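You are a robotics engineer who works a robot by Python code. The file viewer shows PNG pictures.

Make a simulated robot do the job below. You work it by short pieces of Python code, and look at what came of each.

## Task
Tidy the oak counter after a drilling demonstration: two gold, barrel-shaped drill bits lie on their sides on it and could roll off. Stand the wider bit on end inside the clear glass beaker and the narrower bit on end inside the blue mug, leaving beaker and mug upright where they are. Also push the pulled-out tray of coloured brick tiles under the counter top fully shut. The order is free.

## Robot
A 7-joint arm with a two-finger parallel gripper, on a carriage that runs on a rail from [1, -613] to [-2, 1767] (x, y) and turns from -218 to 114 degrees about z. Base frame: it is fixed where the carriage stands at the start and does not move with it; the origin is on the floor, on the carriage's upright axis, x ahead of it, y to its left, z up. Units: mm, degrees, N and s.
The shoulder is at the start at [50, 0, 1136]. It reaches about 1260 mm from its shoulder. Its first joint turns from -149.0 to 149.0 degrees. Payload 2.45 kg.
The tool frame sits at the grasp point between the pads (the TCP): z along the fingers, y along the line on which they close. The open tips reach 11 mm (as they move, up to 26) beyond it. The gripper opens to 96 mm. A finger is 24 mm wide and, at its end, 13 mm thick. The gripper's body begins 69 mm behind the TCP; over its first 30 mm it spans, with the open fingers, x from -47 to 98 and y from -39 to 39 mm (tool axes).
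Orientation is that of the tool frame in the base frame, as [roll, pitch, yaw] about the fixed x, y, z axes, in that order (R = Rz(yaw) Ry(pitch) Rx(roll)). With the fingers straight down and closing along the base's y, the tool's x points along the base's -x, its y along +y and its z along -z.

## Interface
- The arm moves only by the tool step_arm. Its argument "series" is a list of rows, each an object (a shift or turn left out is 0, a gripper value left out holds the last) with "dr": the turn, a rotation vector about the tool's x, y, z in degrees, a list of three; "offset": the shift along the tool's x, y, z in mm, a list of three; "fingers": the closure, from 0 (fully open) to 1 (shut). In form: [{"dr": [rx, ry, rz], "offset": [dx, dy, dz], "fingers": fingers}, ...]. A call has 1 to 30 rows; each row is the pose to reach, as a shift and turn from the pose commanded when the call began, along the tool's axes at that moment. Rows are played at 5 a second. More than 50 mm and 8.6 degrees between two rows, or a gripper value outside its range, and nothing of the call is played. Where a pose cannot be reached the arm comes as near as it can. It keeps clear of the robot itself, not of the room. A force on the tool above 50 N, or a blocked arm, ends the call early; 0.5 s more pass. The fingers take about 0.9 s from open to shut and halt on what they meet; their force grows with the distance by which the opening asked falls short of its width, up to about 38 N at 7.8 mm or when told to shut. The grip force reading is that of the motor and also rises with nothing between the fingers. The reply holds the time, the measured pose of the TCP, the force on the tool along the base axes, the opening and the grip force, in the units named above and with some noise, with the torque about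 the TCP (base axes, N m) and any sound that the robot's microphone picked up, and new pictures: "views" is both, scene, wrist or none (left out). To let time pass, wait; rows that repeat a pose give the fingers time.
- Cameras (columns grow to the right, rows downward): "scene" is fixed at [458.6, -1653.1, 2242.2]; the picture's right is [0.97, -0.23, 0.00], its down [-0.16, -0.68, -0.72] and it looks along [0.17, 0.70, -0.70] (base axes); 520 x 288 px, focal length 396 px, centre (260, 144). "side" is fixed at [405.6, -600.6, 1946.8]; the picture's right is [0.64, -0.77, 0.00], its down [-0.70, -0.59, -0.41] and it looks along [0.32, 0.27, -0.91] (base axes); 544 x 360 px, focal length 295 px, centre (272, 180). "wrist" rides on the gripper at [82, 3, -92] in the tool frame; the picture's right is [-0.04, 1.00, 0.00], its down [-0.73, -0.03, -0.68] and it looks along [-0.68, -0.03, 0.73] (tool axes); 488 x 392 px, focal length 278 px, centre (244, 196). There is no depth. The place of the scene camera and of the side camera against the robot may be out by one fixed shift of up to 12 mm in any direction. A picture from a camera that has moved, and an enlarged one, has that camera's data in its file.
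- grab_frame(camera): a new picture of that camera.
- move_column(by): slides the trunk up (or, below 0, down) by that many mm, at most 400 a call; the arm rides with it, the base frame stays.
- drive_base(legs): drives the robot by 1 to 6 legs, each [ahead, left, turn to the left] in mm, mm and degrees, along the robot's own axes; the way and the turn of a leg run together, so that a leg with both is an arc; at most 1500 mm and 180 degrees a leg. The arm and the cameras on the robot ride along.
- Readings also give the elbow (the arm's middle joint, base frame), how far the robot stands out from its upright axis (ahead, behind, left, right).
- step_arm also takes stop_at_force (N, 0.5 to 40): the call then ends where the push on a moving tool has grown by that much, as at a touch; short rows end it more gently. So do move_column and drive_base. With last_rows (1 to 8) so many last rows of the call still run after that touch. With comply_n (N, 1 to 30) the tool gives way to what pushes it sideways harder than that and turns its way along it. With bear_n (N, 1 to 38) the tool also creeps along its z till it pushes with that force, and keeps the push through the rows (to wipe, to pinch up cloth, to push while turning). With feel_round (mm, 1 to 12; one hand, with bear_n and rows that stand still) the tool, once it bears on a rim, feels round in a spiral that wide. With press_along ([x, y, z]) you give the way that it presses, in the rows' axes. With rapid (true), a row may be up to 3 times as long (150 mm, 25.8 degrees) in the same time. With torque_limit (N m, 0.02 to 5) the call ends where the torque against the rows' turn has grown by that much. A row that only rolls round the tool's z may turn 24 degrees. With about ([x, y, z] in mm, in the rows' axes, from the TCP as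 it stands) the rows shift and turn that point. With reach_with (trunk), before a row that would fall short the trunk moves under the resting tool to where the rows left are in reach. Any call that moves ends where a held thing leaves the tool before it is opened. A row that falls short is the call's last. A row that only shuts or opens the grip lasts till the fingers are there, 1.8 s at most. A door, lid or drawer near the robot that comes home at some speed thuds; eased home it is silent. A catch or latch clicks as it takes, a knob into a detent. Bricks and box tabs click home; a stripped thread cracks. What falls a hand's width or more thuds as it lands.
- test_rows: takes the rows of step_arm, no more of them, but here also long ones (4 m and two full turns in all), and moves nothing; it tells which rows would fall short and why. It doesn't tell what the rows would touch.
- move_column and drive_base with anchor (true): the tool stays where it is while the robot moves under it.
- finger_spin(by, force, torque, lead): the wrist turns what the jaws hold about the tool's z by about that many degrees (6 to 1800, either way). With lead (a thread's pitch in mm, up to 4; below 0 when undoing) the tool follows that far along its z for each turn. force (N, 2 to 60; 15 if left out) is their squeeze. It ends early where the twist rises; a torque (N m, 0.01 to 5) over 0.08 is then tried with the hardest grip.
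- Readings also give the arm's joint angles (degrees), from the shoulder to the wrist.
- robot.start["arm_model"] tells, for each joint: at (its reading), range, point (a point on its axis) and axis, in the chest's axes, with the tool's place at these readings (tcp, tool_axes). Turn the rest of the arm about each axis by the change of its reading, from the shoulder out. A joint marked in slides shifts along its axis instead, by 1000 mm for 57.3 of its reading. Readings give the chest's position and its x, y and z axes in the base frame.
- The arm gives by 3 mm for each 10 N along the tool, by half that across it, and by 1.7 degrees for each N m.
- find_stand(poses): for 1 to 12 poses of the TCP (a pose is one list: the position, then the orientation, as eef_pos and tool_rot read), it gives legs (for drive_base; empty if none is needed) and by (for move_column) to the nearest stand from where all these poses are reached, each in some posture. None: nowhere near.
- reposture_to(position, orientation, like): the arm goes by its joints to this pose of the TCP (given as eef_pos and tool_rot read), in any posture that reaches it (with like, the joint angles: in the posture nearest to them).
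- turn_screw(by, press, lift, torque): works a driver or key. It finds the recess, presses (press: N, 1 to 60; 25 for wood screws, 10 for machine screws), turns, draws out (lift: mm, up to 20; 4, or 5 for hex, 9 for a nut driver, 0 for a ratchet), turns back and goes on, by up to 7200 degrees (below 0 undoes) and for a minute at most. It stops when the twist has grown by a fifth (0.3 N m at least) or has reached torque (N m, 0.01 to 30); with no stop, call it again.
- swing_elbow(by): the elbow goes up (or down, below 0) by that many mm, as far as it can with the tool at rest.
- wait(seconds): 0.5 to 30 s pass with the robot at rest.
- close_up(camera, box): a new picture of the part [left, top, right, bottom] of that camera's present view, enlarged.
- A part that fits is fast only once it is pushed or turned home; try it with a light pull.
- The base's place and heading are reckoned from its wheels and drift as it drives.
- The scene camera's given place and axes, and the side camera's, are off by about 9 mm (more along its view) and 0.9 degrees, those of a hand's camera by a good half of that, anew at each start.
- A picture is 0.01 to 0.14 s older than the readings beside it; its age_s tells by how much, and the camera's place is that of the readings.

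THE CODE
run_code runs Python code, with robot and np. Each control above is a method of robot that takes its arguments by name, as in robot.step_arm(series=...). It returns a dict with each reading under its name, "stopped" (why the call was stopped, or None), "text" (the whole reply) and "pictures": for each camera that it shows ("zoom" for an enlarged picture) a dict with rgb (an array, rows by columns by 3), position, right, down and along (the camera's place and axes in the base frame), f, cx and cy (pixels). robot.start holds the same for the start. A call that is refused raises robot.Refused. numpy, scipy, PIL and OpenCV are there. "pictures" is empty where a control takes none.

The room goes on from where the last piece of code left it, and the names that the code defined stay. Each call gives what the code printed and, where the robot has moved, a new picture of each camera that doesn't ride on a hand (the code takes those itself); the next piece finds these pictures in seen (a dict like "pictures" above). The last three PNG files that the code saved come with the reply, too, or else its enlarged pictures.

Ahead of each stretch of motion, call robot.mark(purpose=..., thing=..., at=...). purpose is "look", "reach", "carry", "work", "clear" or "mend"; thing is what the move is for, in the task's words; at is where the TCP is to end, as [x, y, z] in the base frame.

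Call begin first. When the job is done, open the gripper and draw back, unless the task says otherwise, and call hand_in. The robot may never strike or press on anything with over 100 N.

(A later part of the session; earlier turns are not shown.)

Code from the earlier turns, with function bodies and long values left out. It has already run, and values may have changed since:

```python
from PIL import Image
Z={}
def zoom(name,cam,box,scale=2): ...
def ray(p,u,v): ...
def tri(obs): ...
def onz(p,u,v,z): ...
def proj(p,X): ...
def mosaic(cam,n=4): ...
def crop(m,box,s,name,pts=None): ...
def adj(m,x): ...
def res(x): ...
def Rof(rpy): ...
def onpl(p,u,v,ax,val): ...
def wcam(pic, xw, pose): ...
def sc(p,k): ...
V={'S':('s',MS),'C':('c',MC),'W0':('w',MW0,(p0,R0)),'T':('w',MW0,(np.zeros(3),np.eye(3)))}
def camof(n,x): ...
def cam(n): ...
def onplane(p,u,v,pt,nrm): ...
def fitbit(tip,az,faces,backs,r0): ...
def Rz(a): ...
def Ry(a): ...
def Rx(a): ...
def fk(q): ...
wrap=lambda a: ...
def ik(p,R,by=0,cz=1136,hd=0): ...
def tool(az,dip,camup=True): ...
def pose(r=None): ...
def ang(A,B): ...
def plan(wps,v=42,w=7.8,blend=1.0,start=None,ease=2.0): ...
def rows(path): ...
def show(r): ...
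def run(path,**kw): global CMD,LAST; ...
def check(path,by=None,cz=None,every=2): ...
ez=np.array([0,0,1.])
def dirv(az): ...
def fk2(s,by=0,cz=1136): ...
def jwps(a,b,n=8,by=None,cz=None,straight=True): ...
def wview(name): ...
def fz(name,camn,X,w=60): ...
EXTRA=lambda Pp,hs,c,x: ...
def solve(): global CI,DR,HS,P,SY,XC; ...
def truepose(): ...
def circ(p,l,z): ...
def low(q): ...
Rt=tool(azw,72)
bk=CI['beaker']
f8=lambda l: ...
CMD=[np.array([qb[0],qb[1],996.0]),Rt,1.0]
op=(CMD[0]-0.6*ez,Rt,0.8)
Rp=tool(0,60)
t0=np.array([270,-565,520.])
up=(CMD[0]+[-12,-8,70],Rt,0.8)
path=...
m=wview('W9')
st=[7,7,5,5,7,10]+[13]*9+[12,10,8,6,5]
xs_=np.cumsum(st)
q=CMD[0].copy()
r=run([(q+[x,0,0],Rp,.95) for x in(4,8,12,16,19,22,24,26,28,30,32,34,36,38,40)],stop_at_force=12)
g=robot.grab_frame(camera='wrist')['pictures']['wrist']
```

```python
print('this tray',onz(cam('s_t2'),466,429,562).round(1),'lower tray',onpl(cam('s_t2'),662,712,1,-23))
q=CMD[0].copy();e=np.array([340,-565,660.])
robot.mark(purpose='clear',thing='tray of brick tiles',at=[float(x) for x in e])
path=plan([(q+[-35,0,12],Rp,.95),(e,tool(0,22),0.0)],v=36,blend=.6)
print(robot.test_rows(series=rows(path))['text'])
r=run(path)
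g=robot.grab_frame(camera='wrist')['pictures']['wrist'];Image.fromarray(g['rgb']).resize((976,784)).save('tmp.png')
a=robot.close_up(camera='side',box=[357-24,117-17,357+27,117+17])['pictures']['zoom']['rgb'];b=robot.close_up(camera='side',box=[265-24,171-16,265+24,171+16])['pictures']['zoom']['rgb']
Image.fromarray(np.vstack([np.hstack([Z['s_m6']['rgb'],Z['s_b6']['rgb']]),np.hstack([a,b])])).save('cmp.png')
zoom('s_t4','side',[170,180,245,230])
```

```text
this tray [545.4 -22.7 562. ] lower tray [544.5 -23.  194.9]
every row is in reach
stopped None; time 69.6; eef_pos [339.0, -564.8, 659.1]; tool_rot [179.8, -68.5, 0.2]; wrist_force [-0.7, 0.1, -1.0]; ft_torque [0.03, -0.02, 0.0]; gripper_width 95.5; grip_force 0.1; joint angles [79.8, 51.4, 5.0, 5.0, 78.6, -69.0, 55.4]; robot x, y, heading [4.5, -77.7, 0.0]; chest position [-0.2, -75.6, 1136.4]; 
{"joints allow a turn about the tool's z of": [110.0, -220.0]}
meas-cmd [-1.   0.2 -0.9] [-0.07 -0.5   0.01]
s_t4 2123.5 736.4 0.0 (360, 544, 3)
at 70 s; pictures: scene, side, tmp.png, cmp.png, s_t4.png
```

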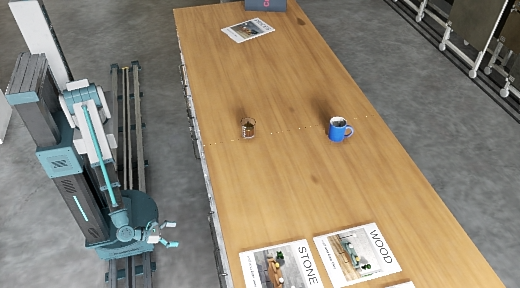

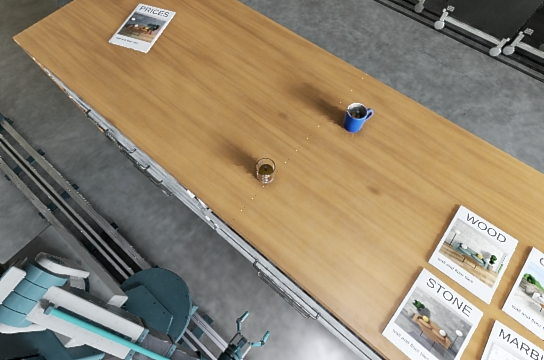

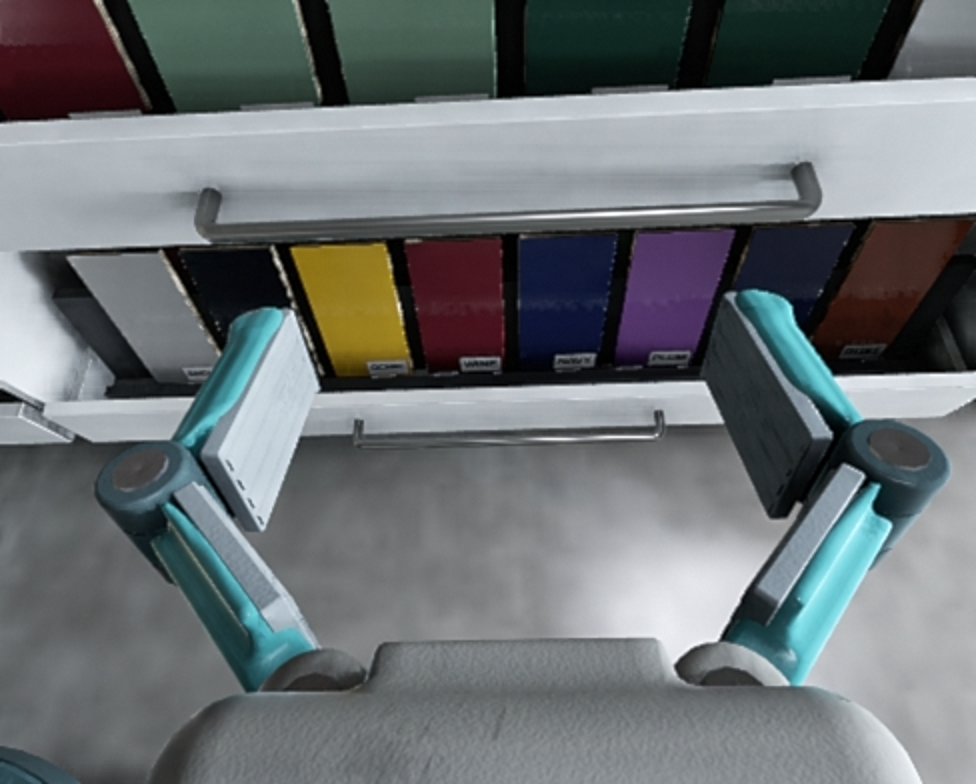

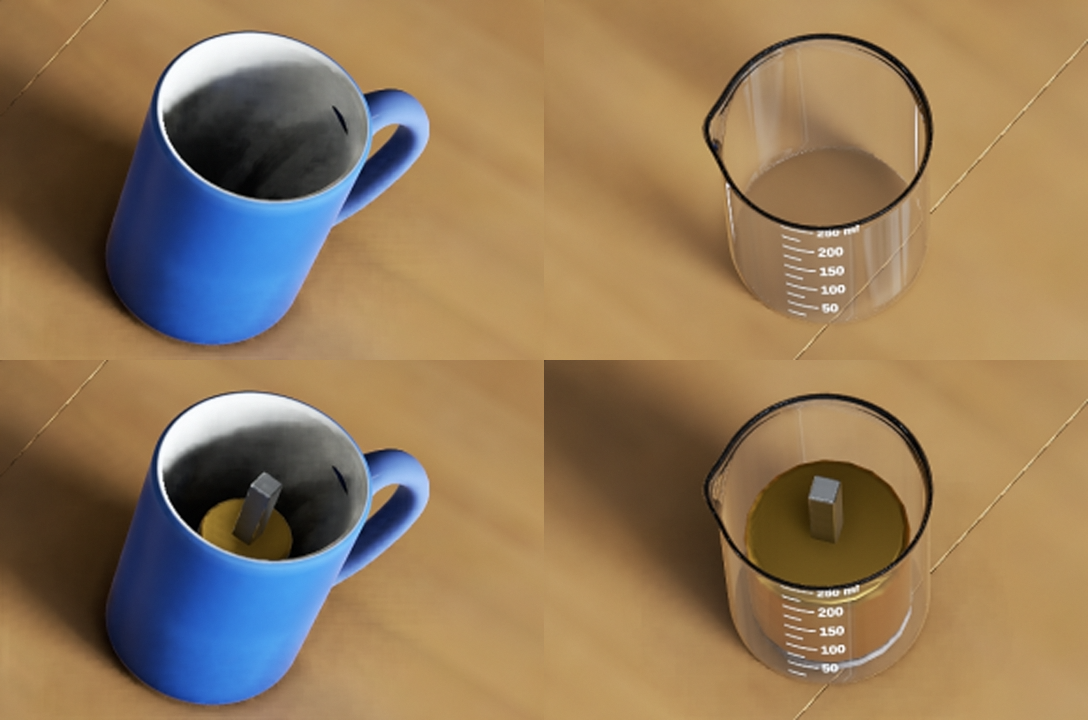

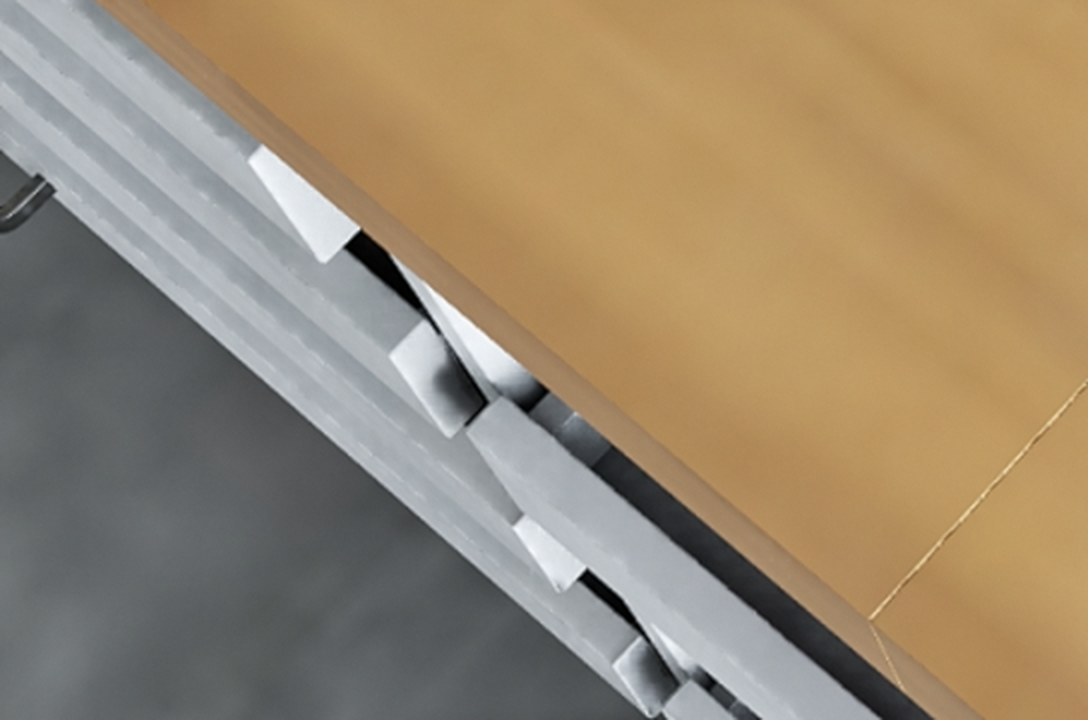

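Request:
hand_in()

```text
Handed in.
```

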